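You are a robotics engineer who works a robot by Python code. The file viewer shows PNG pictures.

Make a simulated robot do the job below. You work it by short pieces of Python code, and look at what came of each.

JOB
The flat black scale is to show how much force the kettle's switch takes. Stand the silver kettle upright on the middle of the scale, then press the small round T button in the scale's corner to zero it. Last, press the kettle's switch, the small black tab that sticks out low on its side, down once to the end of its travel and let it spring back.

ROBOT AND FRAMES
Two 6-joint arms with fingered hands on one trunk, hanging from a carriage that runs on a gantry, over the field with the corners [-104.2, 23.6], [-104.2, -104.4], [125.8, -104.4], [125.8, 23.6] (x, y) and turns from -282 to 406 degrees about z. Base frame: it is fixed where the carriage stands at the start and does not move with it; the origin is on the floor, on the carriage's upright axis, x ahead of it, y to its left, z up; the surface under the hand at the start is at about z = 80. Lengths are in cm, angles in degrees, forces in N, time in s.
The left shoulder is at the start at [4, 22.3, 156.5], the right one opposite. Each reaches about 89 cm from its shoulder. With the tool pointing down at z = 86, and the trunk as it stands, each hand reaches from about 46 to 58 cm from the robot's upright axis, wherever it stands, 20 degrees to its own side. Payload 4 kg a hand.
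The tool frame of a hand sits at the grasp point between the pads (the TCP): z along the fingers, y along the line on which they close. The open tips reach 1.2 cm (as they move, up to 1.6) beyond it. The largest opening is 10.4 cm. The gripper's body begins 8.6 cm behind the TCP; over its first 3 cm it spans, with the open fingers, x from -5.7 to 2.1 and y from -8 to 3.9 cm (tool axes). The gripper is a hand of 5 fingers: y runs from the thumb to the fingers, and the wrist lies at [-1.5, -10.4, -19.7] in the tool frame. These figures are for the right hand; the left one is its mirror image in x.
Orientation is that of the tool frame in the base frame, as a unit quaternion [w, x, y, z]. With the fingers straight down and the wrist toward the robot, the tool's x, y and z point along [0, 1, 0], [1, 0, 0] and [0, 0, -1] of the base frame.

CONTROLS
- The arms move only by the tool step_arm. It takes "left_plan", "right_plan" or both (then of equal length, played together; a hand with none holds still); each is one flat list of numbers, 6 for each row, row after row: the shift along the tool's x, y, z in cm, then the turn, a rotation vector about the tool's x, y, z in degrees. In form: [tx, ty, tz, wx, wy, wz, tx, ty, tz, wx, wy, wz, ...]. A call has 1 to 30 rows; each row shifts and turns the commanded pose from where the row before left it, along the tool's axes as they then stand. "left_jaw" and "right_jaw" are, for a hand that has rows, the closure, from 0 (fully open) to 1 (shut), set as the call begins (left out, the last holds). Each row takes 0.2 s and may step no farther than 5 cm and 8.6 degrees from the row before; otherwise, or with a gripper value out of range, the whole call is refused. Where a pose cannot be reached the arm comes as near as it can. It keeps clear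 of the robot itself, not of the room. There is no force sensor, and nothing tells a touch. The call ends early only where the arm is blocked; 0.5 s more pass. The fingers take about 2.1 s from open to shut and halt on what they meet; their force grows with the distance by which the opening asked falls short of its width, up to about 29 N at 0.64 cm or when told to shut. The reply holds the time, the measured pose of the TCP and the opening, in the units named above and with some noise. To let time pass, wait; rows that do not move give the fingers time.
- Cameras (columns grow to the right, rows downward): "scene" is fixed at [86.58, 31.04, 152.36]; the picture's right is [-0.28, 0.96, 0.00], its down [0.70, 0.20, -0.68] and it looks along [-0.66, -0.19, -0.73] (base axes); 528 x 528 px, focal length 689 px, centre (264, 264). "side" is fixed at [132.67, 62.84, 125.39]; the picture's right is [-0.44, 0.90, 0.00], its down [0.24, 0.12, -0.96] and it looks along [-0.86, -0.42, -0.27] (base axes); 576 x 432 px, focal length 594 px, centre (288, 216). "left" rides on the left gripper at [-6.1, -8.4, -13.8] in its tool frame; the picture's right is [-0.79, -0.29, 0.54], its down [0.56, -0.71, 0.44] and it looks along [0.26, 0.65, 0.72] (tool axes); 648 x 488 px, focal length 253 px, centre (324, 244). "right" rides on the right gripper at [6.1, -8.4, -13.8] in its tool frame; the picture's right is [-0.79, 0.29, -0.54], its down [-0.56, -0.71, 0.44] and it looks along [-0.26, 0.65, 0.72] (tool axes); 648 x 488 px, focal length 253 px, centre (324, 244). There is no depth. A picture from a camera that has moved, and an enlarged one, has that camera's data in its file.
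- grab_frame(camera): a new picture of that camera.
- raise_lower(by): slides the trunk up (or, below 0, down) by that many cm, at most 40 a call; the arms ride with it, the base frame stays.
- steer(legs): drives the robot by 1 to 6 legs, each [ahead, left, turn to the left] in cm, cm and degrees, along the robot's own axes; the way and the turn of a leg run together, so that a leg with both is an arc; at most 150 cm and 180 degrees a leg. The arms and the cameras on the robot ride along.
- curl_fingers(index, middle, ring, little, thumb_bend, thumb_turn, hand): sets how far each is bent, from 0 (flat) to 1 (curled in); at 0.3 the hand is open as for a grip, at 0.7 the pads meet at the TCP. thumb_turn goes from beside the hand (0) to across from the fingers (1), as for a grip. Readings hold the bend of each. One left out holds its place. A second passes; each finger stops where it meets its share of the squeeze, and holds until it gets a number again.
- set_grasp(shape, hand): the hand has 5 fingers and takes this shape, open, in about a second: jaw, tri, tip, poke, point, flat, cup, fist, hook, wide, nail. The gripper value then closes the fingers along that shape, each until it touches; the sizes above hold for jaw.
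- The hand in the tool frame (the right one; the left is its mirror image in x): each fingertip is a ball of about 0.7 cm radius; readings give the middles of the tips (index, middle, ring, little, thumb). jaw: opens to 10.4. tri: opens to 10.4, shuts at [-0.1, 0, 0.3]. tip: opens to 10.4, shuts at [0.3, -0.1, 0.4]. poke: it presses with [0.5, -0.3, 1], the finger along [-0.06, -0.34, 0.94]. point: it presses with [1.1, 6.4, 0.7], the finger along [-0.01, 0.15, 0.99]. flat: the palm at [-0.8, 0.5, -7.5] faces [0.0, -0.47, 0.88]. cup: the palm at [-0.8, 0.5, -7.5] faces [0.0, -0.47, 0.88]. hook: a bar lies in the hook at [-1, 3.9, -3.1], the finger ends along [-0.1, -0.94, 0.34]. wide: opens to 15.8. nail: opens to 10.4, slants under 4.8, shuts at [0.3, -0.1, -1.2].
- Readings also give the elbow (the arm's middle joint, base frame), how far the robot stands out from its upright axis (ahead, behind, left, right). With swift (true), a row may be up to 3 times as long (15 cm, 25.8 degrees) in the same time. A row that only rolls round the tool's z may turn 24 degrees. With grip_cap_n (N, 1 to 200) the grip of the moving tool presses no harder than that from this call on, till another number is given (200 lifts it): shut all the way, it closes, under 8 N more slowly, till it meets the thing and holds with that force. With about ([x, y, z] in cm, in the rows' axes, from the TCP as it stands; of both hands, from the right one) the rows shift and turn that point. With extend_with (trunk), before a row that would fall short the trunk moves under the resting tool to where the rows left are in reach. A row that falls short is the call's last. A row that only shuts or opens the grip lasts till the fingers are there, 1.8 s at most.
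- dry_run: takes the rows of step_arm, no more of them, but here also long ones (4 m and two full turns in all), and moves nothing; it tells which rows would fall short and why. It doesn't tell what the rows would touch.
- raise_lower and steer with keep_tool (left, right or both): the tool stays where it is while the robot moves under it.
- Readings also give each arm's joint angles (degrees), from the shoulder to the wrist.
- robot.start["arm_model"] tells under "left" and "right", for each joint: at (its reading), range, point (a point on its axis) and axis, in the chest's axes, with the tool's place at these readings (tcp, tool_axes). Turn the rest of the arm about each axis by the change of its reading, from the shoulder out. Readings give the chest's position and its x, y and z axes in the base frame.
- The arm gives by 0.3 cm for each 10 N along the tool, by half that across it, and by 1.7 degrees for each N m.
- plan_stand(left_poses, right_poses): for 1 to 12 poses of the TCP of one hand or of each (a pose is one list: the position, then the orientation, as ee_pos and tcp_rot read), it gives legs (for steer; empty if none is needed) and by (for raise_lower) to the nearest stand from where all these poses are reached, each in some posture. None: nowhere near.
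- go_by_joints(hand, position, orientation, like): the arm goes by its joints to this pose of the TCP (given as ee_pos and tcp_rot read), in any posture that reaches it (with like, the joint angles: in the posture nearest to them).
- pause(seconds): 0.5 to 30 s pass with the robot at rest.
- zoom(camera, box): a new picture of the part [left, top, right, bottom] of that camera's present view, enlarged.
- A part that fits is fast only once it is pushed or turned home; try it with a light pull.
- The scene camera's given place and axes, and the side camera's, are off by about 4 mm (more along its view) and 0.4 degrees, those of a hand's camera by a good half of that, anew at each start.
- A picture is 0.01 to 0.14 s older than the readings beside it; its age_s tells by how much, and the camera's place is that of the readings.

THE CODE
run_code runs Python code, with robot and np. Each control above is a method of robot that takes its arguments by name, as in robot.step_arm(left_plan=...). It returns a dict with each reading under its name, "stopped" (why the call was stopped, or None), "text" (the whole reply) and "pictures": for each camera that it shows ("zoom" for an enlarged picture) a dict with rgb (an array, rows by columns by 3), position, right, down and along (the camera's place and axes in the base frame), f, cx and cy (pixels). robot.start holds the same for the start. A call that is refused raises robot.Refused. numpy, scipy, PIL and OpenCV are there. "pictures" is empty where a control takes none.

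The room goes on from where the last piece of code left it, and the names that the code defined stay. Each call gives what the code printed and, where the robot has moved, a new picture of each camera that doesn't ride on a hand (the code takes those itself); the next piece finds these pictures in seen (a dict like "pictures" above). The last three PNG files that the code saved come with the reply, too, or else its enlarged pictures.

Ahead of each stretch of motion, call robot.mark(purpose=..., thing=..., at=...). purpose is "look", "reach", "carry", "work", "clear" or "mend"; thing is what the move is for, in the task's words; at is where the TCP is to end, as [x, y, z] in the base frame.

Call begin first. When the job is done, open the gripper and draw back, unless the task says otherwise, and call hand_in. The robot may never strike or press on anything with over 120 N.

Request:
begin()

```text
The code runs in /workdir/runs/start0.
time: 0.0
left_ee_pos: [43.46, 39.21, 102.78]
left_tcp_rot: [0.0, 0.706, 0.708, 0.0]
left_opening: 10.35
left_shape: jaw
left_bend: [0.3, 0.3, 0.3, 0.3, 0.3, 0.98]
left_fingertips: [[-1.15, 5.74, 0.38], [0.95, 5.91, 0.43], [3.09, 5.97, -0.02], [5.44, 5.49, -1.77], [0.02, -5.82, 0.17]]
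left_joint angles: [-9.9, 22.9, 0.0, 101.3, 19.3, -53.6, 5.4]
left_elbow: [1.56, 35.77, 124.62]
right_ee_pos: [61.8, 6.64, 99.97]
right_tcp_rot: [0.001, 0.707, 0.707, -0.001]
right_opening: 10.37
right_shape: jaw
right_bend: [0.3, 0.3, 0.3, 0.3, 0.3, 0.98]
right_fingertips: [[1.02, 5.85, 0.3], [-0.99, 5.91, 0.39], [-3.12, 5.95, 0.05], [-5.49, 5.54, -1.76], [-0.03, -5.83, 0.27]]
right_joint angles: [41.0, -20.5, 0.0, 28.1, 145.1, 37.6, -149.6]
right_elbow: [27.35, -10.28, 133.89]
trunk travel left (down, up): [-73.8, 6.2]
robot x, y, heading: [0.04, -0.06, 0.1]
stands out: [69.5, 9.4, 45.5, 29.4]
chest position: [-0.04, -0.02, 156.57]
chest axes: [[1.0, 0.0, 0.0], [0.0, 1.0, 0.0], [0.0, 0.0, 1.0]]
at 0 s; pictures: scene, side
```

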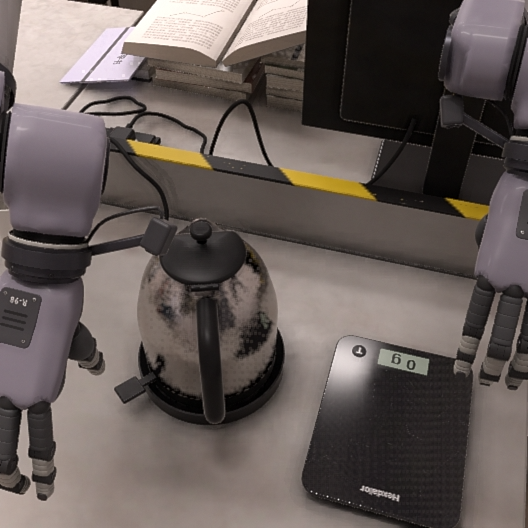

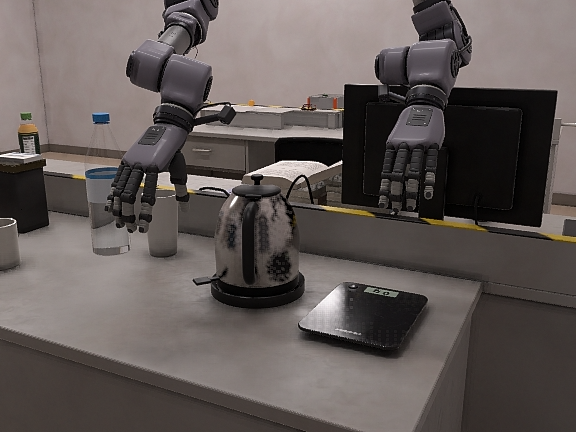

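```python
from PIL import Image
import json
print(robot.start.keys())
print(json.dumps(robot.start['arm_model'],default=lambda o:np.array(o).tolist()))
def save(p,name):
    Image.fromarray(np.array(p['rgb']).astype(np.uint8)).save(name)
def info(p):
    return {k:(np.round(v,3).tolist() if k!='rgb' else np.array(v).shape) for k,v in p.items()}
P={}
def zm(cam,box,name):
    r=robot.zoom(camera=cam,box=box)
    p=r['pictures']['zoom']; P[name]=p; save(p,name+'.png'); print(name,info(p)); return p
for k,v in robot.start['pictures'].items():
    P[k]=v; print(k,info(v))
zm('scene',[100,200,310,440],'k_scene')
zm('side',[180,160,330,320],'k_side')
zm('scene',[290,320,490,528],'s_scene')
```

```text
dict_keys(['stopped', 'text', 'time', 'left_ee_pos', 'left_tcp_rot', 'left_opening', 'left_shape', 'left_bend', 'left_fingertips', 'left_joint angles', 'left_elbow', 'right_ee_pos', 'right_tcp_rot', 'right_opening', 'right_shape', 'right_bend', 'right_fingertips', 'right_joint angles', 'right_elbow', 'trunk travel left (down, up)', 'robot x, y, heading', 'stands out', 'chest position', 'chest axes', 'pictures', 'arm_model'])
{"left": {"at": [-9.92, 22.91, 0.0, 101.26, 19.3, -53.59, 5.42], "range": [[-66.0, 170.0], [-23.0, 147.0], [0.0, 0.0], [2.0, 144.0], [-164.0, 164.0], [-115.0, 115.0], [-172.0, 172.0]], "point": [[4.0, 15.23, 0.0], [4.0, 22.3, 0.0], [2.36, 26.32, -9.37], [1.52, 35.7, -31.74], [11.49, 36.1, -34.46], [32.9, 40.73, -33.93], [36.21, 40.73, -38.32]], "axis": [[0.0, -1.0, 0.0], [0.9851, 0.0, -0.1722], [0.0, 0.0, 0.0], [-0.0671, -0.9211, -0.3835], [-0.9971, 0.076, -0.0082], [-0.0754, -0.9955, -0.0568], [-0.6018, 0.0, 0.7986]], "slides": [false, false, false, false, false, false, false], "tcp": [43.35, 39.23, -53.65], "tool_axes": [[0.0, 1.0, -0.0001], [1.0, 0.0, 0.0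], [0.0, -0.0001, -1.0]]}, "right": {"at": [40.99, -20.49, 0.0, 28.05, 145.12, 37.63, -149.61], "range": [[-66.0, 170.0], [-23.0, 147.0], [0.0, 0.0], [2.0, 144.0], [-164.0, 164.0], [-115.0, 115.0], [-172.0, 172.0]], "point": [[4.0, -15.24, 0.0], [4.0, -22.3, 0.0], [10.34, -18.69, -7.3], [27.43, -10.26, -22.34], [35.16, -6.7, -28.22], [51.48, 5.18, -36.75], [54.79, 5.18, -41.15]], "axis": [[0.0, -1.0, 0.0], [-0.7548, 0.0, -0.656], [0.0, 0.0, 0.0], [0.2296, -0.9368, -0.2642], [0.8973, 0.3089, -0.3155], [-0.404, 0.8626, -0.3044], [0.6019, 0.0, -0.7986]], "slides": [false, false, false, false, false, false, false], "tcp": [61.92, 6.68, -56.48], "tool_axes": [[0.0, 1.0, 0.0001], [1.0, 0.0, 0.0001], [0.0001, 0.0001, -1.0]]}}
scene {'position': [86.58, 31.04, 152.36], 'right': [-0.276, 0.961, 0.0], 'down': [0.701, 0.202, -0.684], 'along': [-0.658, -0.189, -0.729], 'f': 689.0, 'cx': 264.0, 'cy': 264.0, 'age_s': 0.128, 'rgb': (528, 528, 3)}
right {'position': [53.47, 12.73, 113.82], 'right': [0.288, -0.788, 0.544], 'down': [-0.705, -0.559, -0.436], 'along': [0.648, -0.258, -0.717], 'f': 252.8, 'cx': 324.0, 'cy': 244.0, 'age_s': 0.107, 'rgb': (488, 648, 3)}
left {'position': [34.93, 33.05, 116.59], 'right': [-0.288, -0.789, -0.542], 'down': [-0.706, 0.558, -0.437], 'along': [0.647, 0.256, -0.718], 'f': 252.8, 'cx': 324.0, 'cy': 244.0, 'age_s': 0.116, 'rgb': (488, 648, 3)}
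side {'position': [132.67, 62.84, 125.39], 'right': [-0.439, 0.898, 0.0], 'down': [0.245, 0.12, -0.962], 'along': [-0.864, -0.423, -0.272], 'f': 593.5, 'cx': 288.0, 'cy': 216.0, 'age_s': 0.11, 'rgb': (432, 576, 3)}
k_scene {'position': [86.58, 31.04, 152.36], 'right': [-0.276, 0.961, 0.0], 'down': [0.701, 0.202, -0.684], 'along': [-0.658, -0.189, -0.729], 'f': 1515.8, 'cx': 393.8, 'cy': 140.8, 'age_s': 0.128, 'rgb': (528, 528, 3)}
k_side {'position': [132.67, 62.84, 125.39], 'right': [-0.439, 0.898, 0.0], 'down': [0.245, 0.12, -0.962], 'along': [-0.864, -0.423, -0.272], 'f': 1602.3, 'cx': 377.1, 'cy': 151.2, 'age_s': 0.11, 'rgb': (432, 576, 3)}
s_scene {'position': [86.58, 31.04, 152.36], 'right': [-0.276, 0.961, 0.0], 'down': [0.701, 0.202, -0.684], 'along': [-0.658, -0.189, -0.729], 'f': 1749.0, 'cx': -55.8, 'cy': -142.2, 'age_s': 0.128, 'rgb': (528, 528, 3)}
at 0 s; pictures: k_scene.png, k_side.png, s_scene.png
```

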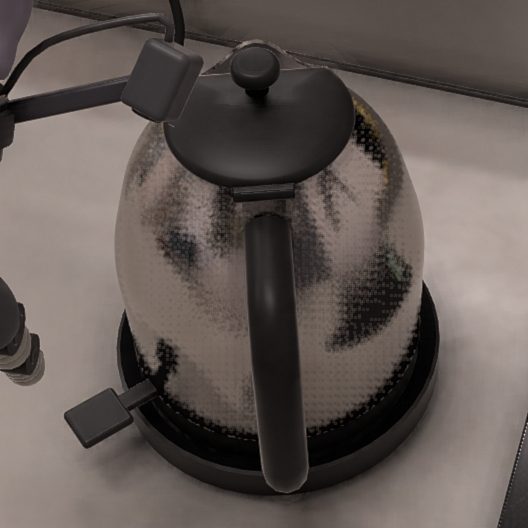

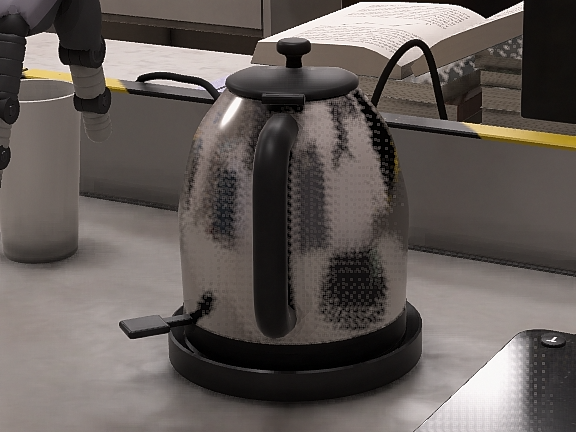

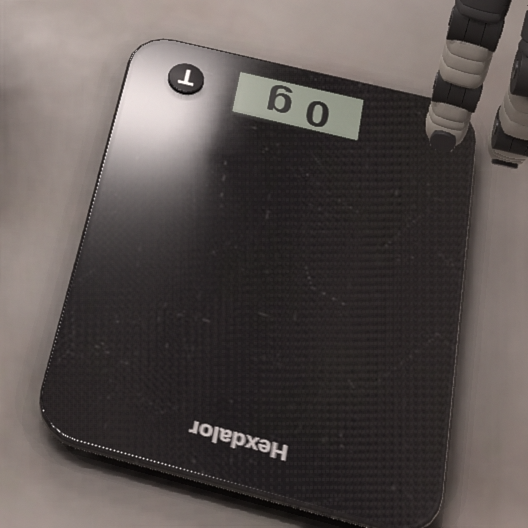

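```python
for c in ['left','right']:
    r=robot.grab_frame(camera=c); P[c+'0']=r['pictures'][c]; save(P[c+'0'],c+'0.png')
zm('side',[280,260,450,370],'s_side')
```

```text
s_side {'position': [132.67, 62.84, 125.39], 'right': [-0.439, 0.898, 0.0], 'down': [0.245, 0.12, -0.962], 'along': [-0.864, -0.423, -0.272], 'f': 2010.8, 'cx': 27.1, 'cy': -119.4, 'age_s': 0.11, 'rgb': (432, 576, 3)}
at 0 s; pictures: left0.png, right0.png, s_side.png
```

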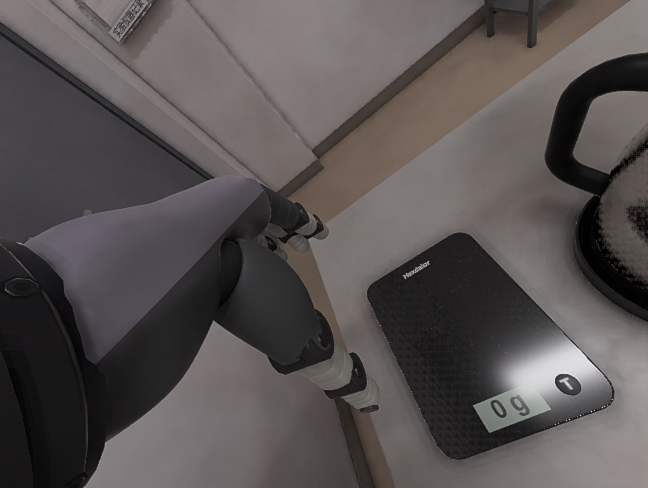

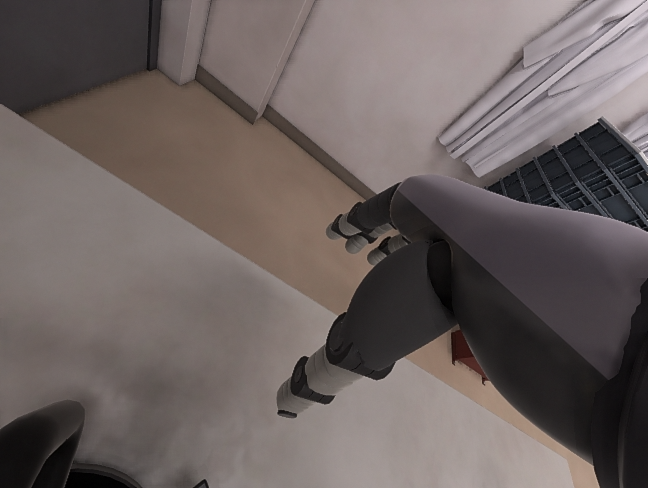

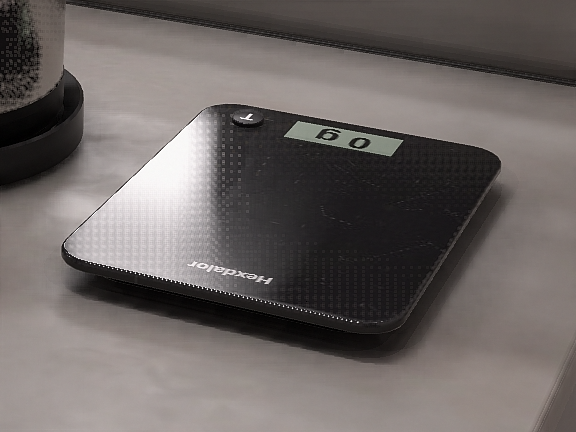

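```python
def ray(p,u,v):
    d=np.array(p['along'])+np.array(p['right'])*(u-p['cx'])/p['f']+np.array(p['down'])*(v-p['cy'])/p['f']
    return np.array(p['position'],float),d/np.linalg.norm(d)
def tri(*obs):
    A=np.zeros((3,3));b=np.zeros(3);R=[]
    for n,u,v in obs:
        o,d=ray(P[n],u,v);M=np.eye(3)-np.outer(d,d);A+=M;b+=M@o;R.append((o,M))
    x=np.linalg.solve(A,b)
    return np.round(x,2),[round(float(np.linalg.norm(M@(x-o))),2) for o,M in R]
def onz(n,u,v,z):
    o,d=ray(P[n],u,v);return np.round(o+d*(z-o[2])/d[2],2)
def proj(n,X):
    p=P[n];d=np.array(X)-np.array(p['position']);z=d@np.array(p['along'])
    return np.array([p['cx']+p['f']*(d@np.array(p['right']))/z,p['cy']+p['f']*(d@np.array(p['down']))/z])
print('T',tri(('s_scene',186,77),('s_side',248,117),('left0',568,384)))
print('T',tri(('s_scene',186,77),('s_side',248,117)))
print('disp',tri(('s_scene',240,72),('s_side',298,122),('left0',551,410)))
print('disp',tri(('s_scene',363,99),('s_side',404,139),('left0',489,433)))
print('disp',tri(('s_scene',358,140),('s_side',393,157),('left0',473,406)))
print('disp',tri(('s_scene',233,111),('s_side',283,138),('left0',532,384)))
print('logo',tri(('s_scene',238,441),('s_side',229,273),('left0',416,269)))
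print('knob',tri(('k_scene',255,64),('k_side',294,44)))
print('tab',tri(('k_scene',98,416),('k_side',144,324)))
print('hinge',tri(('k_scene',264,192),('k_side',283,99)))
zm('left',[500,20,648,230],'h_left')
zm('right',[0,368,240,488],'h_right')
zm('left',[350,220,648,470],'s_left')
```

```text
T (array([34.44, 28.44, 82.53]), [0.07, 0.04, 0.1])
T (array([34.49, 28.4 , 82.57]), [0.02, 0.02])
disp (array([33.21, 30.94, 82.24]), [0.08, 0.05, 0.12])
disp (array([33.25, 36.9 , 82.37]), [0.03, 0.01, 0.02])
disp (array([35.59, 36.94, 82.23]), [0.03, 0.03, 0.02])
disp (array([35.45, 30.91, 82.11]), [0.06, 0.11, 0.1])
logo (array([51.97, 33.9 , 82.17]), [0.11, 0.09, 0.08])
knob (array([ 38.69,  10.5 , 102.6 ]), [0.06, 0.06])
tab (array([48.67,  4.09, 84.56]), [0.09, 0.09])
hinge (array([ 44.24,  12.73, 100.21]), [0.05, 0.05])
h_left {'position': [34.93, 33.05, 116.59], 'right': [-0.288, -0.789, -0.542], 'down': [-0.706, 0.558, -0.437], 'along': [0.647, 0.256, -0.718], 'f': 587.5, 'cx': -104.9, 'cy': 520.5, 'age_s': 0.116, 'rgb': (488, 648, 3)}
h_right {'position': [53.47, 12.73, 113.82], 'right': [0.288, -0.788, 0.544], 'down': [-0.705, -0.559, -0.436], 'along': [0.648, -0.258, -0.717], 'f': 682.6, 'cx': 874.8, 'cy': -170.8, 'age_s': 0.107, 'rgb': (488, 648, 3)}
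s_left {'position': [34.93, 33.05, 116.59], 'right': [-0.288, -0.789, -0.542], 'down': [-0.706, 0.558, -0.437], 'along': [0.647, 0.256, -0.718], 'f': 493.5, 'cx': 15.6, 'cy': 46.8, 'age_s': 0.116, 'rgb': (488, 648, 3)}
at 0 s; pictures: h_left.png, h_right.png, s_left.png
```

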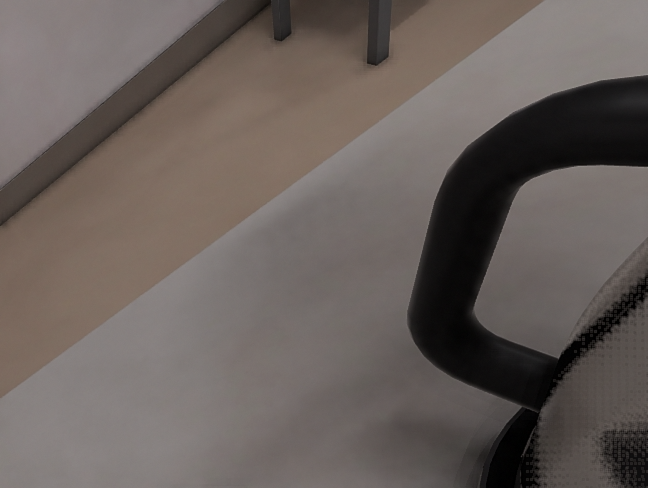

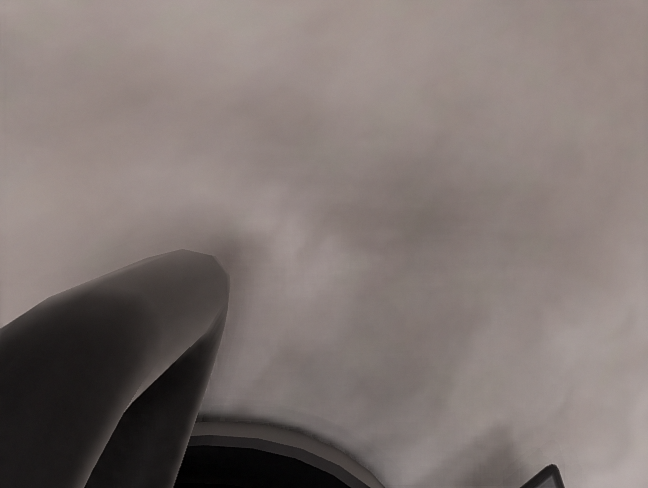

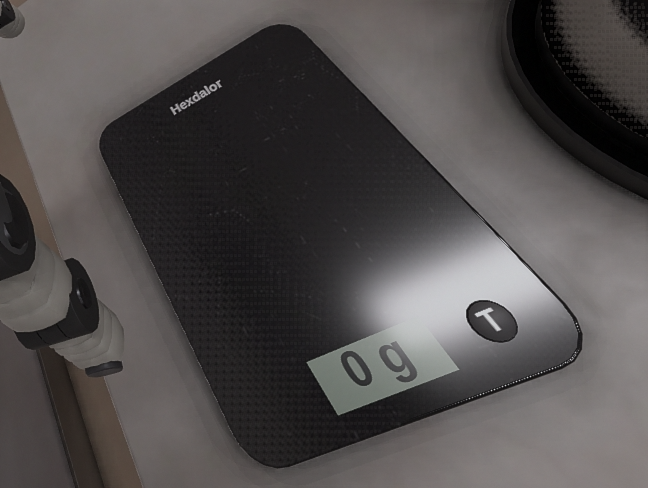

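```python
for uv in [(100,145),(275,24),(305,35),(582,335),(565,362),(275,467),(245,455),(105,130),(175,320),(440,175),(420,418),(190,70)]:
    print(uv,onz('s_left',*uv,82.2))
for uv in [(90,220),(250,52),(468,300),(230,485)]:
    print(uv,onz('s_scene',*uv,82.2))
K=np.array([38.69,10.5,0]); 
def onplane(n,u,v,p0,nrm):
    o,d=ray(P[n],u,v);return o+d*((p0-o)@nrm)/(d@nrm)
for ang in [20,22,24]:
    a=np.radians(ang);e=np.array([np.cos(a),np.sin(a),0]);nr=np.array([-e[1],e[0],0])
    print('ang',ang)
    for uv in [(648,76),(560,93),(490,133),(440,180),(425,240),(408,320),(425,355),(470,383),(530,407),(648,165),(560,168),(522,185),(500,245),(472,315),(490,335),(556,360)]:
        X=onplane('h_left',*uv,K,nr);print(uv,np.round([(X-K)@e,X[2]],2),end='; ')
    print()
zm('scene',[180,270,260,440],'h_scene')
zm('side',[185,255,255,310],'t_side')
zm('scene',[105,355,175,415],'t_scene')
```

```text
(100, 145) [52.45 41.95 82.2 ]
(275, 24) [53.41 26.6  82.2 ]
(305, 35) [51.52 25.68 82.2 ]
(582, 335) [32.85 26.07 82.2 ]
(565, 362) [32.24 27.33 82.2 ]
(275, 467) [32.29 40.96 82.2 ]
(245, 455) [33.1  42.11 82.2 ]
(105, 130) [53.32 41.07 82.2 ]
(175, 320) [39.87 42.45 82.2 ]
(440, 175) [40.64 25.69 82.2 ]
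(420, 418) [32.15 33.72 82.2 ]
(190, 70) [53.86 33.18 82.2 ]
(90, 220) [43.43 25.62 82.2 ]
(250, 52) [31.84 31.15 82.2 ]
(468, 300) [42.77 42.67 82.2 ]
(230, 485) [54.07 33.93 82.2 ]
ang 20
(648, 76) [10.02 99.01]; (560, 93) [11.77 98.59]; (490, 133) [13.27 97.24]; (440, 180) [14.48 95.28]; (425, 240) [14.7  92.36]; (408, 320) [14.94 87.43]; (425, 355) [14.05 85.2 ]; (470, 383) [12.07 83.94]; (530, 407) [ 9.7 83.3]; (648, 165) [ 9.29 96.23]; (560, 168) [11.24 96.01]; (522, 185) [12.08 95.27]; (500, 245) [12.26 92.55]; (472, 315) [12.6  88.55]; (490, 335) [11.82 87.54]; (556, 360) [ 9.5  86.84]; 
ang 22
(648, 76) [ 9.94 99.29]; (560, 93) [11.64 98.91]; (490, 133) [13.09 97.63]; (440, 180) [14.26 95.75]; (425, 240) [14.47 92.9 ]; (408, 320) [14.71 88.09]; (425, 355) [13.84 85.88]; (470, 383) [11.93 84.54]; (530, 407) [ 9.62 83.8 ]; (648, 165) [ 9.22 96.53]; (560, 168) [11.13 96.36]; (522, 185) [11.94 95.67]; (500, 245) [12.12 93.  ]; (472, 315) [12.45 89.09]; (490, 335) [11.69 88.06]; (556, 360) [ 9.43 87.28]; 
ang 24
(648, 76) [ 9.87 99.55]; (560, 93) [11.52 99.23]; (490, 133) [12.93 98.01]; (440, 180) [14.06 96.21]; (425, 240) [14.27 93.43]; (408, 320) [14.49 88.74]; (425, 355) [13.66 86.53]; (470, 383) [11.81 85.13]; (530, 407) [ 9.56 84.29]; (648, 165) [ 9.17 96.81]; (560, 168) [11.03 96.71]; (522, 185) [11.82 96.06]; (500, 245) [11.99 93.45]; (472, 315) [12.31 89.62]; (490, 335) [11.58 88.58]; (556, 360) [ 9.37 87.71]; 
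h_scene {'position': [86.58, 31.04, 152.36], 'right': [-0.276, 0.961, 0.0], 'down': [0.701, 0.202, -0.684], 'along': [-0.658, -0.189, -0.729], 'f': 2140.0, 'cx': 400.7, 'cy': -18.6, 'age_s': 0.128, 'rgb': (528, 528, 3)}
t_side {'position': [132.67, 62.84, 125.39], 'right': [-0.439, 0.898, 0.0], 'down': [0.245, 0.12, -0.962], 'along': [-0.864, -0.423, -0.272], 'f': 4661.3, 'cx': 822.1, 'cy': -306.3, 'age_s': 0.11, 'rgb': (432, 576, 3)}
t_scene {'position': [86.58, 31.04, 152.36], 'right': [-0.276, 0.961, 0.0], 'down': [0.701, 0.202, -0.684], 'along': [-0.658, -0.189, -0.729], 'f': 5197.1, 'cx': 1199.3, 'cy': -648.7, 'age_s': 0.128, 'rgb': (528, 528, 3)}
at 0 s; pictures: h_scene.png, t_side.png, t_scene.png
```

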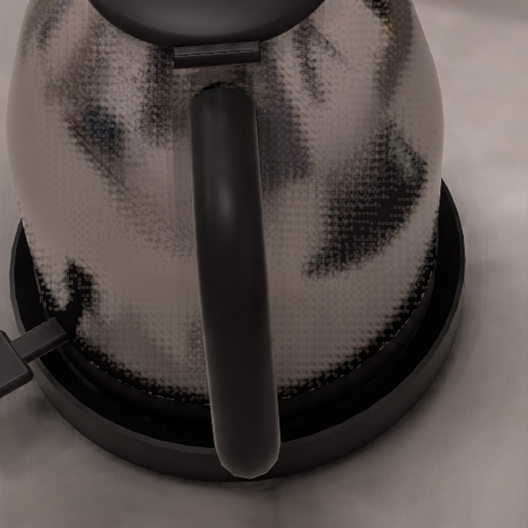

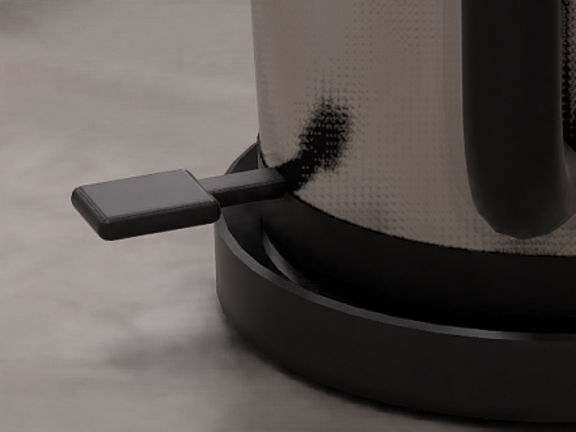

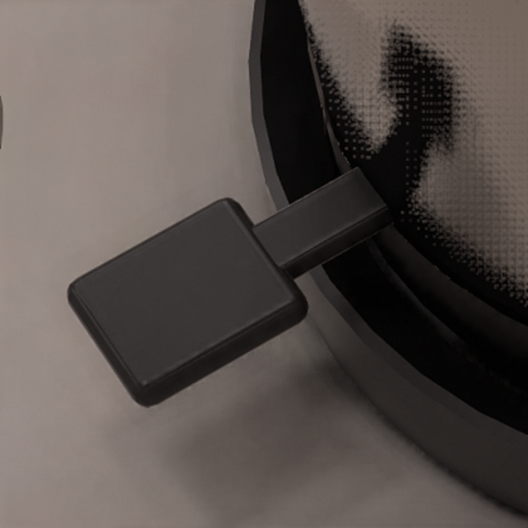

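```python
print(tri(('t_scene',76,288),('t_side',79,189)))
print(tri(('t_scene',143,385),('t_side',107,219)))
print(tri(('t_scene',294,298),('t_side',212,201)))
print(tri(('t_scene',226,203),('t_side',184,171)))
print('stem',tri(('t_scene',359,167),('t_side',271,168)),tri(('t_scene',385,205),('t_side',285,181)))
import cv2
def draw(n,curves,name,sc=2):
    im=np.array(P[n]['rgb']).astype(np.uint8).copy()
    im=np.clip((im/255.)**0.65*255,0,255).astype(np.uint8)
    im=cv2.resize(im,None,fx=sc,fy=sc,interpolation=cv2.INTER_CUBIC)
    for pts,col in curves:
        uv=np.array([(proj(n,X)+0.5)*sc for X in pts])
        if len(uv)==1: cv2.circle(im,tuple(int(x) for x in uv[0]),4,col,1)
        else: cv2.polylines(im,[uv.astype(np.int32)],False,col,1)
    Image.fromarray(im).save(name)
def circ(c,r,z): return [np.array([c[0]+r*np.cos(t),c[1]+r*np.sin(t),z]) for t in np.linspace(0,2*np.pi,73)]
def hpt(r,z,off=0,K=K,ang=22):
    a=np.radians(ang);return np.array([K[0]+r*np.cos(a)-off*np.sin(a),K[1]+r*np.sin(a)+off*np.cos(a),z])
H=[(6,97.8),(9.6,97.9),(11.4,97.6),(12.6,96.6),(13.2,95.4),(13.5,88.6),(12.8,87),(11.8,86.2),(9.5,85.5),(8,85.3)]
cv=[(circ(K,9,80),(255,0,0)),(circ(K,9,82.3),(255,0,0)),(circ(K,8,84),(0,255,0)),(circ(K,8,90),(0,255,0)),(circ(K,5,100),(0,255,255)),([hpt(*h) for h in H],(255,255,0))]
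draw('k_scene',cv,'a.png');draw('k_side',cv,'b.png');draw('left0',cv,'c.png')
```

```text
(array([49.02,  2.48, 84.58]), [0.12, 0.12])
(array([50.34,  4.17, 84.62]), [0.12, 0.12])
(array([48.29,  5.72, 84.59]), [0.09, 0.09])
(array([46.95,  4.04, 84.57]), [0.1, 0.1])
stem (array([45.74,  5.72, 84.51]), [0.08, 0.08]) (array([46.24,  6.39, 84.47]), [0.11, 0.11])
at 0 s; pictures: a.png, b.png, c.png
```

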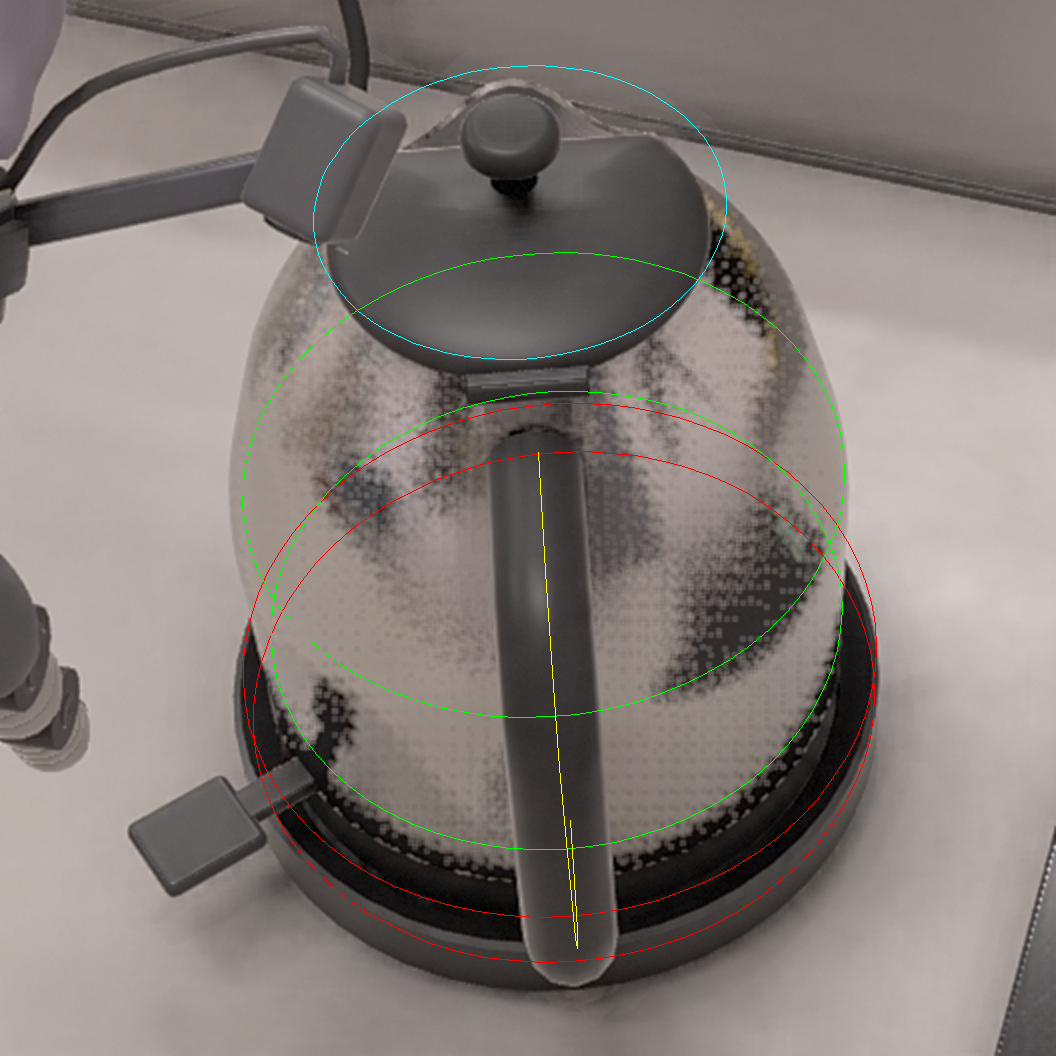

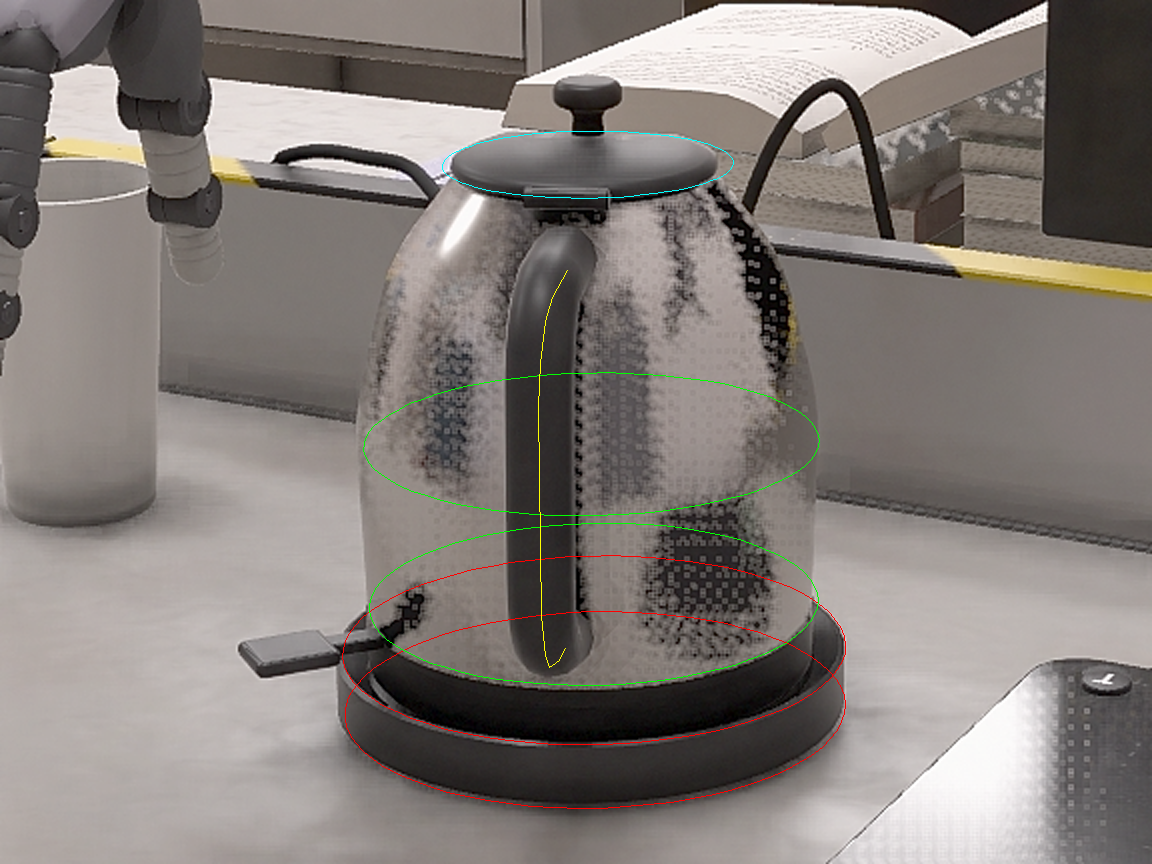

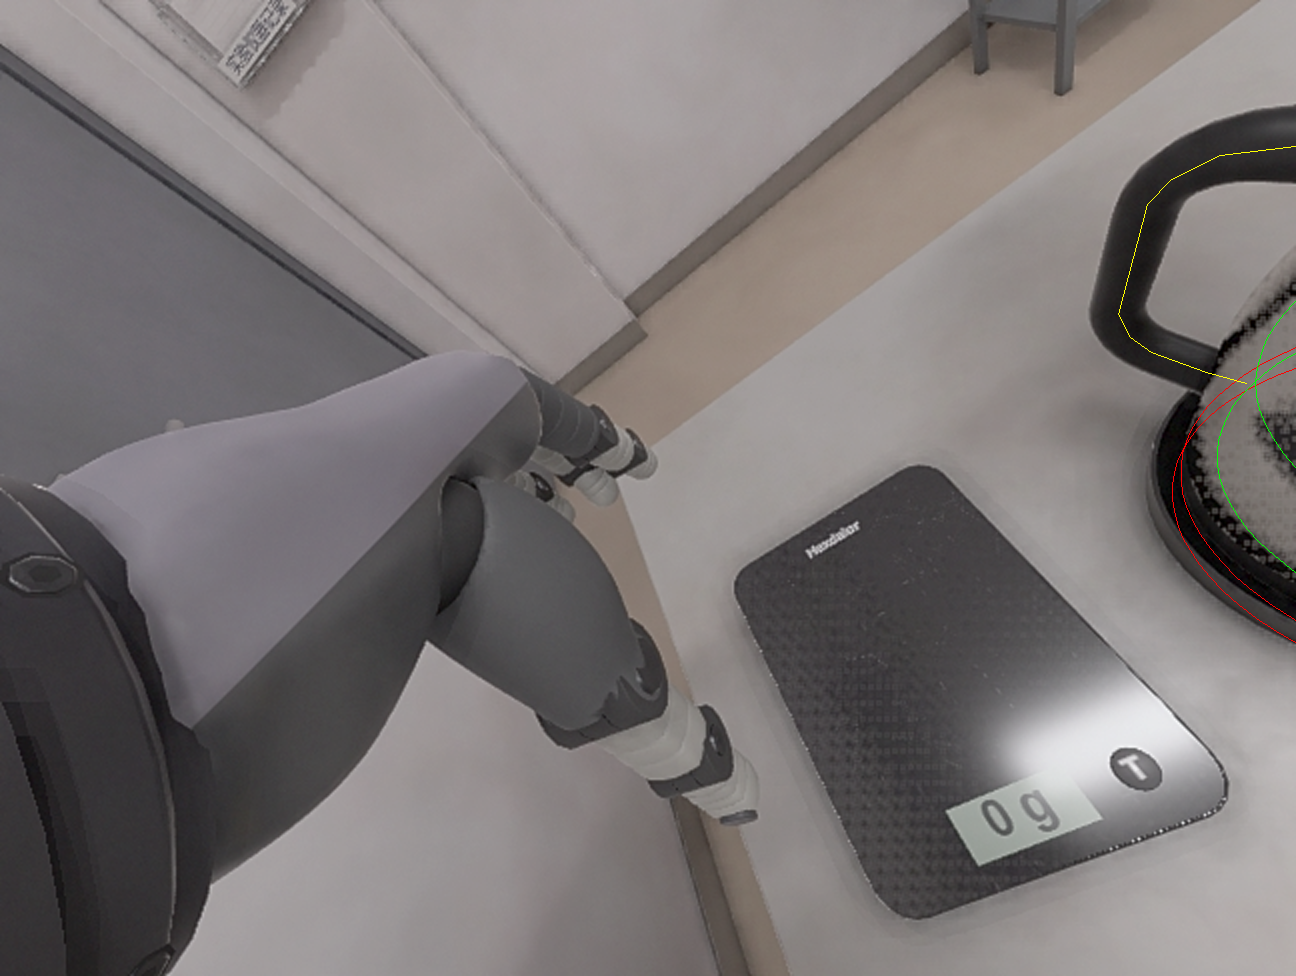

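```python
from scipy.optimize import least_squares
P['right0']
def fitc(obs,x0):
    def res(x):
        return [np.linalg.norm(onz_(n,u,v,x[3])[:2]-x[:2])-x[2] for n,u,v in obs]
    s=least_squares(res,x0);return np.round(s.x,2),np.round(s.fun,2)
def onz_(n,u,v,z):
    o,d=ray(P[n],u,v);return o+d*(z-o[2])/d[2]
# top outer edge of the ring
ring=[('k_scene',117.5,346),('k_scene',439.5,338),('k_scene',130,401),('k_scene',220,470),('k_scene',330,467),('k_scene',400,425),('k_side',168.5,333),('k_side',422.5,326),('k_side',290,372.5),('k_side',220,365),('k_side',370,360),('s_left',508,30),('s_left',525,85),('s_left',590,153)]
print(fitc(ring,[39.5,10.6,9.2,82.3]))
steel=[('k_scene',180,404),('k_scene',240,435),('k_scene',330,433),('k_scene',385,400),('k_scene',415,350),('k_side',210,330),('k_side',290,344),('k_side',360,337),('k_side',400,318)]
print(fitc(steel,[39.5,10.6,8,84]))
K=np.array([39.6,10.75,0])
cv=[(circ(K,9.1,80),(255,0,0)),(circ(K,9.1,82.3),(255,0,0)),(circ(K,7.8,84),(0,255,0)),(circ(K,8,90),(0,255,0)),(circ(K,4.6,100),(0,255,255)),([hpt(*h) for h in H],(255,255,0))]
draw('k_scene',cv,'a.png');draw('k_side',cv,'b.png');draw('s_left',cv,'c.png')
```

```text
(array([39.88, 10.99,  9.1 , 82.89]), array([-0.01, -0.18,  0.03,  0.1 ,  0.03, -0.08, -0.1 , -0.02,  0.06,
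        0.06, -0.21, -0.12,  0.09,  0.37]))
(array([40.07, 11.4 ,  7.57, 84.32]), array([-0.01, -0.01,  0.09, -0.  , -0.14,  0.05, -0.12,  0.07,  0.1 ]))
at 0 s; pictures: a.png, b.png, c.png
```

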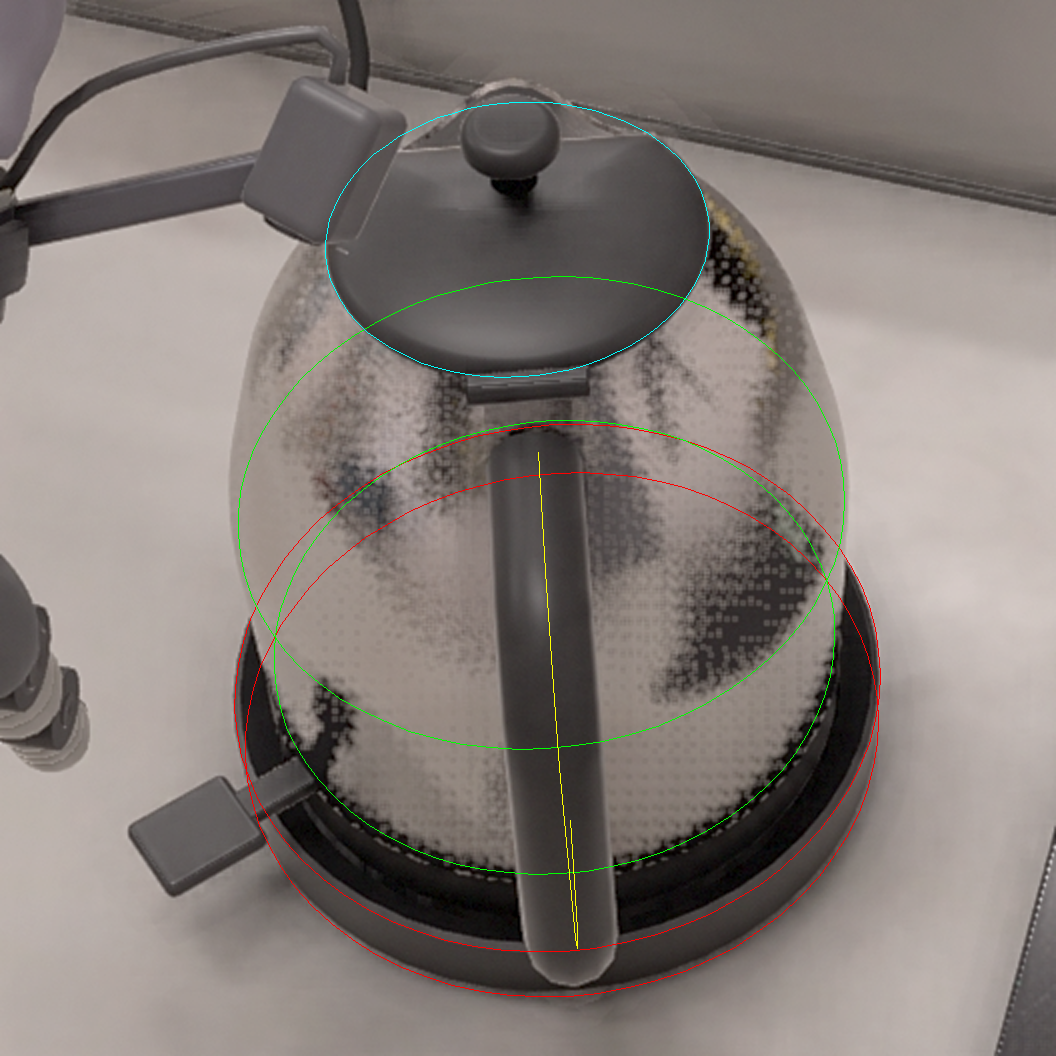

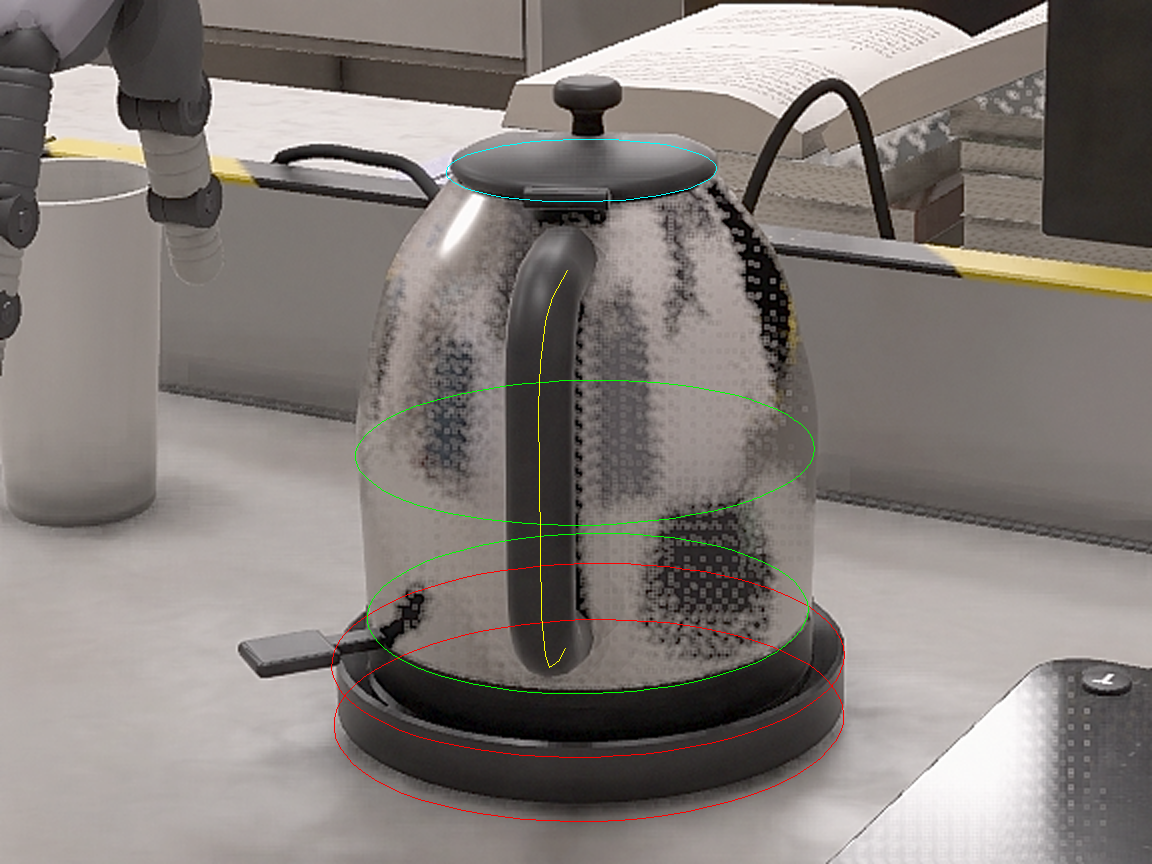

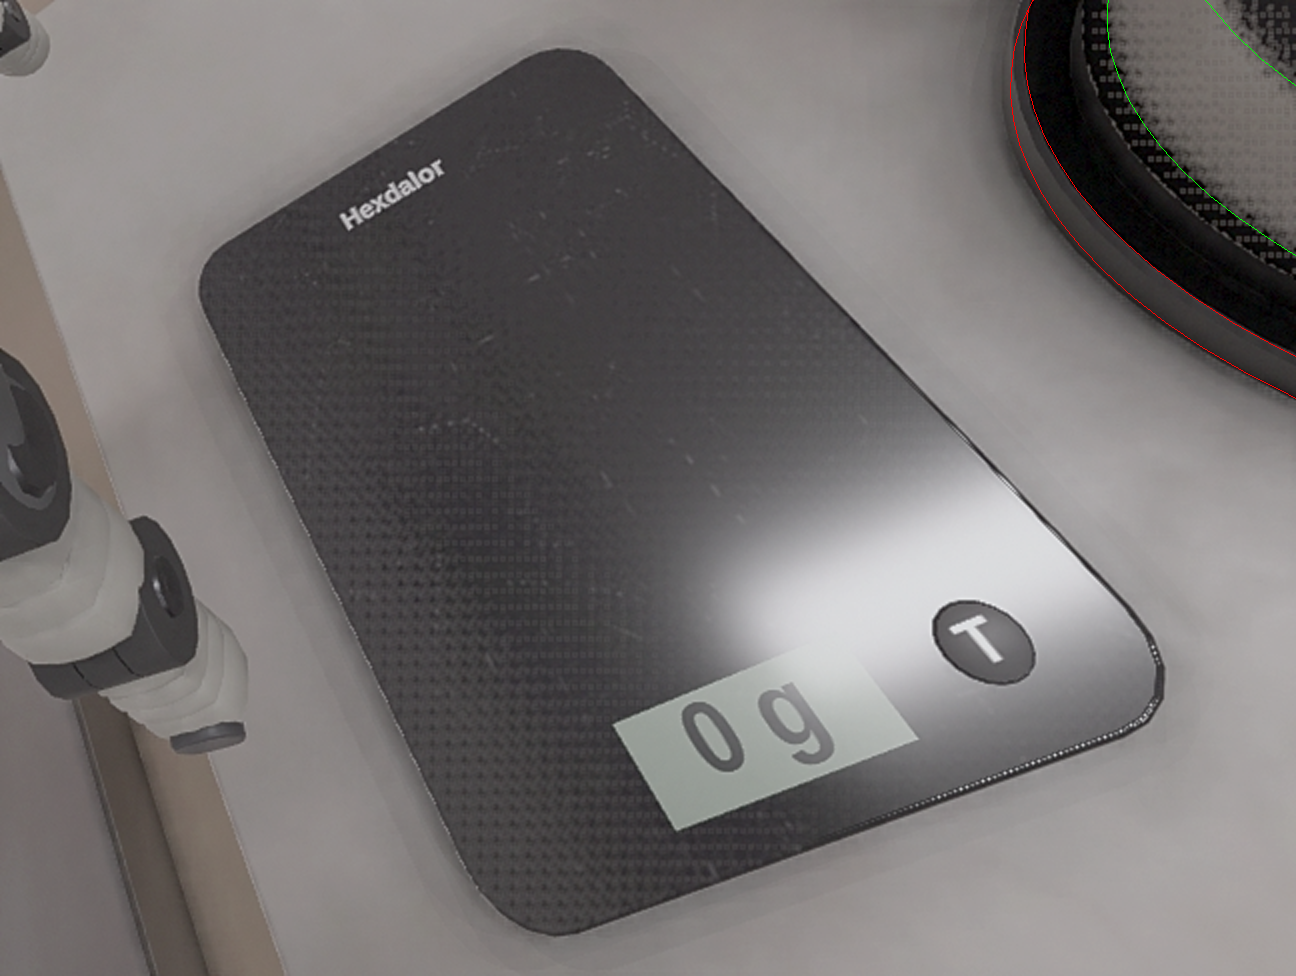

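```python
zm('side',[90,90,250,260],'hand_side')
zm('side',[0,80,240,290],'obst_side')
zm('side',[320,0,576,300],'mon_side')
```

```text
hand_side {'position': [132.67, 62.84, 125.39], 'right': [-0.439, 0.898, 0.0], 'down': [0.245, 0.12, -0.962], 'along': [-0.864, -0.423, -0.272], 'f': 1508.1, 'cx': 587.9, 'cy': 320.2, 'age_s': 0.11, 'rgb': (432, 576, 3)}
obst_side {'position': [132.67, 62.84, 125.39], 'right': [-0.439, 0.898, 0.0], 'down': [0.245, 0.12, -0.962], 'along': [-0.864, -0.423, -0.272], 'f': 1220.8, 'cx': 592.5, 'cy': 279.8, 'age_s': 0.11, 'rgb': (432, 576, 3)}
mon_side {'position': [132.67, 62.84, 125.39], 'right': [-0.439, 0.898, 0.0], 'down': [0.245, 0.12, -0.962], 'along': [-0.864, -0.423, -0.272], 'f': 854.6, 'cx': 161.3, 'cy': 311.0, 'age_s': 0.11, 'rgb': (432, 576, 3)}
at 0 s; pictures: hand_side.png, obst_side.png, mon_side.png
```

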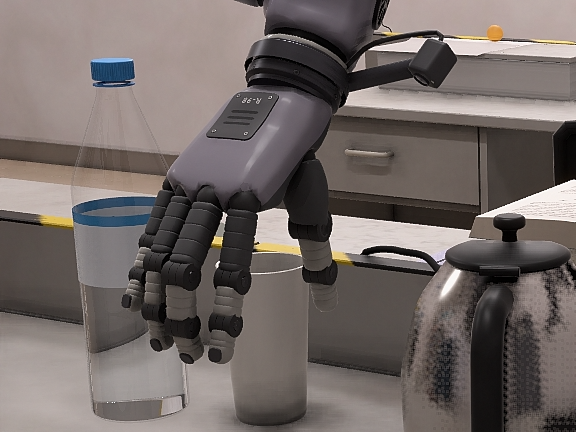

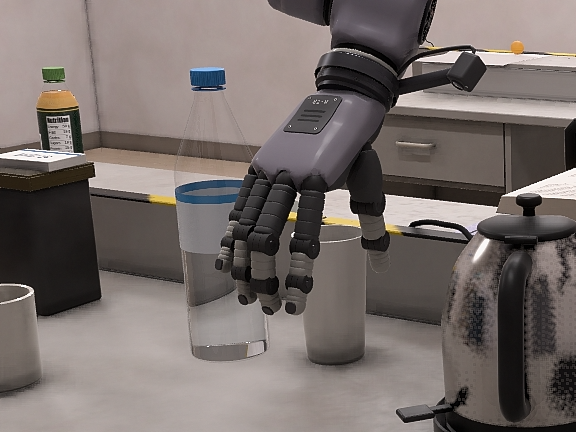

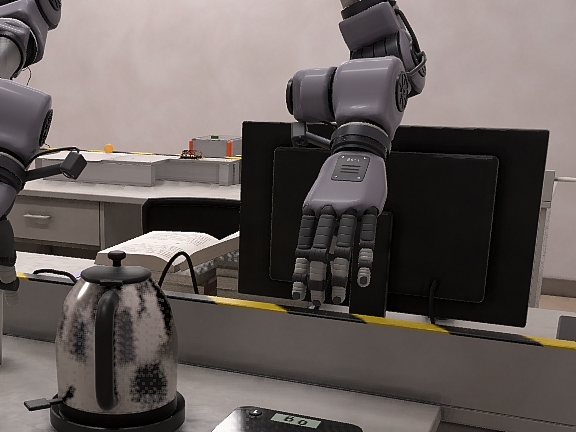

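```python
Z=80.3
print('bottle',onz('obst_side',229,349,Z),'glass',onz('obst_side',335,353,Z),'cup',onz('obst_side',8,380,Z),'box',onz('obst_side',70,308,Z))
def height(n,u,v,xy):
    o,d=ray(P[n],u,v);t=((np.array(xy)-o[:2])@d[:2])/(d[:2]@d[:2]);return np.round(o+t*d,1)
print('bottle top',height('obst_side',208,70,onz('obst_side',229,349,Z)[:2]),'glass top',height('obst_side',333,232,onz('obst_side',335,353,Z)[:2]))
print('partition foot',onz('scene',300,237,Z),onz('scene',470,278,Z),onz('side',400,267,Z),onz('side',100,220,Z))
print('tape',tri(('scene',283,180),('mon_side',213,303)),tri(('scene',377,199),('mon_side',290,312)))
print('monitor corner',tri(('scene',302,124),('mon_side',239,291)))
m=tri(('scene',302,124),('mon_side',239,291))[0]
print('monitor top',height('mon_side',243,122,m[:2]))
print('table edge',onz('side',0,326,Z),onz('side',300,393,Z),onz('side',425,425,Z),onz('side',481,284,Z))
from scipy.spatial.transform import Rotation as Rot, Slerp
AM=robot.start['arm_model']
def fk(side,q):
    m=AM[side];R=np.eye(3);t=np.zeros(3);pts=[]
    for i in range(7):
        p=np.array(m['point'][i]);pts.append(R@p+t)
        a=np.array(m['axis'][i])
        if np.linalg.norm(a)<.5: continue
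        Ri=Rot.from_rotvec(a/np.linalg.norm(a)*np.radians(q[i]-m['at'][i])).as_matrix()
        t=R@(p-Ri@p)+t;R=R@Ri
    return R@np.array(m['tcp'])+t,R@np.array(m['tool_axes']).T,pts
def Rz(d): return Rot.from_euler('z',d,degrees=True).as_matrix()
def ik(side,pos,R,stand,q0):
    x,y,h,zc=stand
    pc=Rz(h).T@(np.array(pos)-[x,y,zc]);Rc=Rz(h).T@R
    idx=[0,1,3,4,5,6];rg=np.array(AM[side]['range'])[idx]
    def full(v):
        q=np.zeros(7);q[idx]=v;return q
    def res(v):
        p,Rr,_=fk(side,full(v));return np.r_[p-pc,20*Rot.from_matrix(Rr@Rc.T).as_rotvec()]
    s=least_squares(res,np.clip(np.array(q0,float)[idx],rg[:,0]+.1,rg[:,1]-.1),bounds=(rg[:,0],rg[:,1]))
    q=full(s.x);pts=[Rz(h)@p+[x,y,zc] for p in fk(side,q)[2]]
    return q,np.linalg.norm(s.fun),pts
def allik(side,pos,R,stand,n=14):
    rng=np.random.default_rng(0);rg=np.array(AM[side]['range']);out=[]
    for i in range(n):
        q,e,pts=ik(side,pos,R,stand,rg[:,0]+rng.random(7)*(rg[:,1]-rg[:,0]))
        if e<.05 and not any(np.abs(q-o[0]).max()<2 for o in out): out.append((q,pts))
    return out
def dirv(a): return np.array([np.cos(np.radians(a)),np.sin(np.radians(a)),0])
def Rside(a):  # right hand, index up, tool z along heading a
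    z=dirv(a);x=np.array([0,0,1.]);return np.c_[x,np.cross(z,x),z]
np.set_printoptions(suppress=True,precision=2,linewidth=160)
B=np.array([51.2,15.6,92.])
for stand in [(55,-30,90,156.5),(65,-30,90,150),(70,-25,110,150),(75,-15,120,150),(45,-25,60,150),(35,-15,45,145)]:
    R=Rside(200);pos=B-R@np.array([-1,3,-4.])
    print(stand)
    for q,pts in allik('right',pos,R,stand): print('   ',q,'elbow',pts[3],'wr',pts[5])
```

```text
bottle [ 33.37 -31.43  80.3 ] glass [ 29.22 -19.82  80.3 ] cup [ 51.28 -45.36  80.3 ] box [ 29.98 -60.3   80.3 ]
bottle top [ 33.2 -31.2 111.5] glass top [ 28.9 -19.4  94.2]
partition foot [14.8  15.97 80.3 ] [16.17 40.95 80.3 ] [15.02 32.   80.3 ] [ 15.63 -51.41  80.3 ]
tape (array([14.1 , 13.37, 90.28]), [0.42, 0.42]) (array([15.25, 26.46, 90.81]), [0.13, 0.13])
monitor corner (array([-1.84, 11.93, 88.43]), [0.11, 0.11])
monitor top [ -1.9  12.  117.1]
table edge [ 72.04 -20.85  80.3 ] [68.15 33.11 80.3 ] [67.77 50.07 80.3 ] [17.25 49.08 80.3 ]
(55, -30, 90, 156.5)
(65, -30, 90, 150)
(70, -25, 110, 150)
    [ 14.66 -12.38   0.    11.77 -55.97  64.39 104.43] elbow [ 78.75  -5.38 118.26] wr [70.58  8.35 91.5 ]
    [  8.24  -7.53   0.    44.77 110.3  -56.33 -45.7 ] elbow [ 82.66  -7.74 116.68] wr [70.58  8.35 91.51]
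(75, -15, 120, 150)
    [ -3.38 -17.87   0.    33.88 -52.28  56.86 101.12] elbow [ 82.63  -4.71 117.13] wr [70.58  8.35 91.5 ]
    [ -6.61 -11.82   0.    59.   115.38 -49.29 -52.26] elbow [ 86.64  -4.66 116.2 ] wr [70.58  8.35 91.51]
(45, -25, 60, 150)
(35, -15, 45, 145)
at 0 s; pictures: none, as the robot has not moved
```

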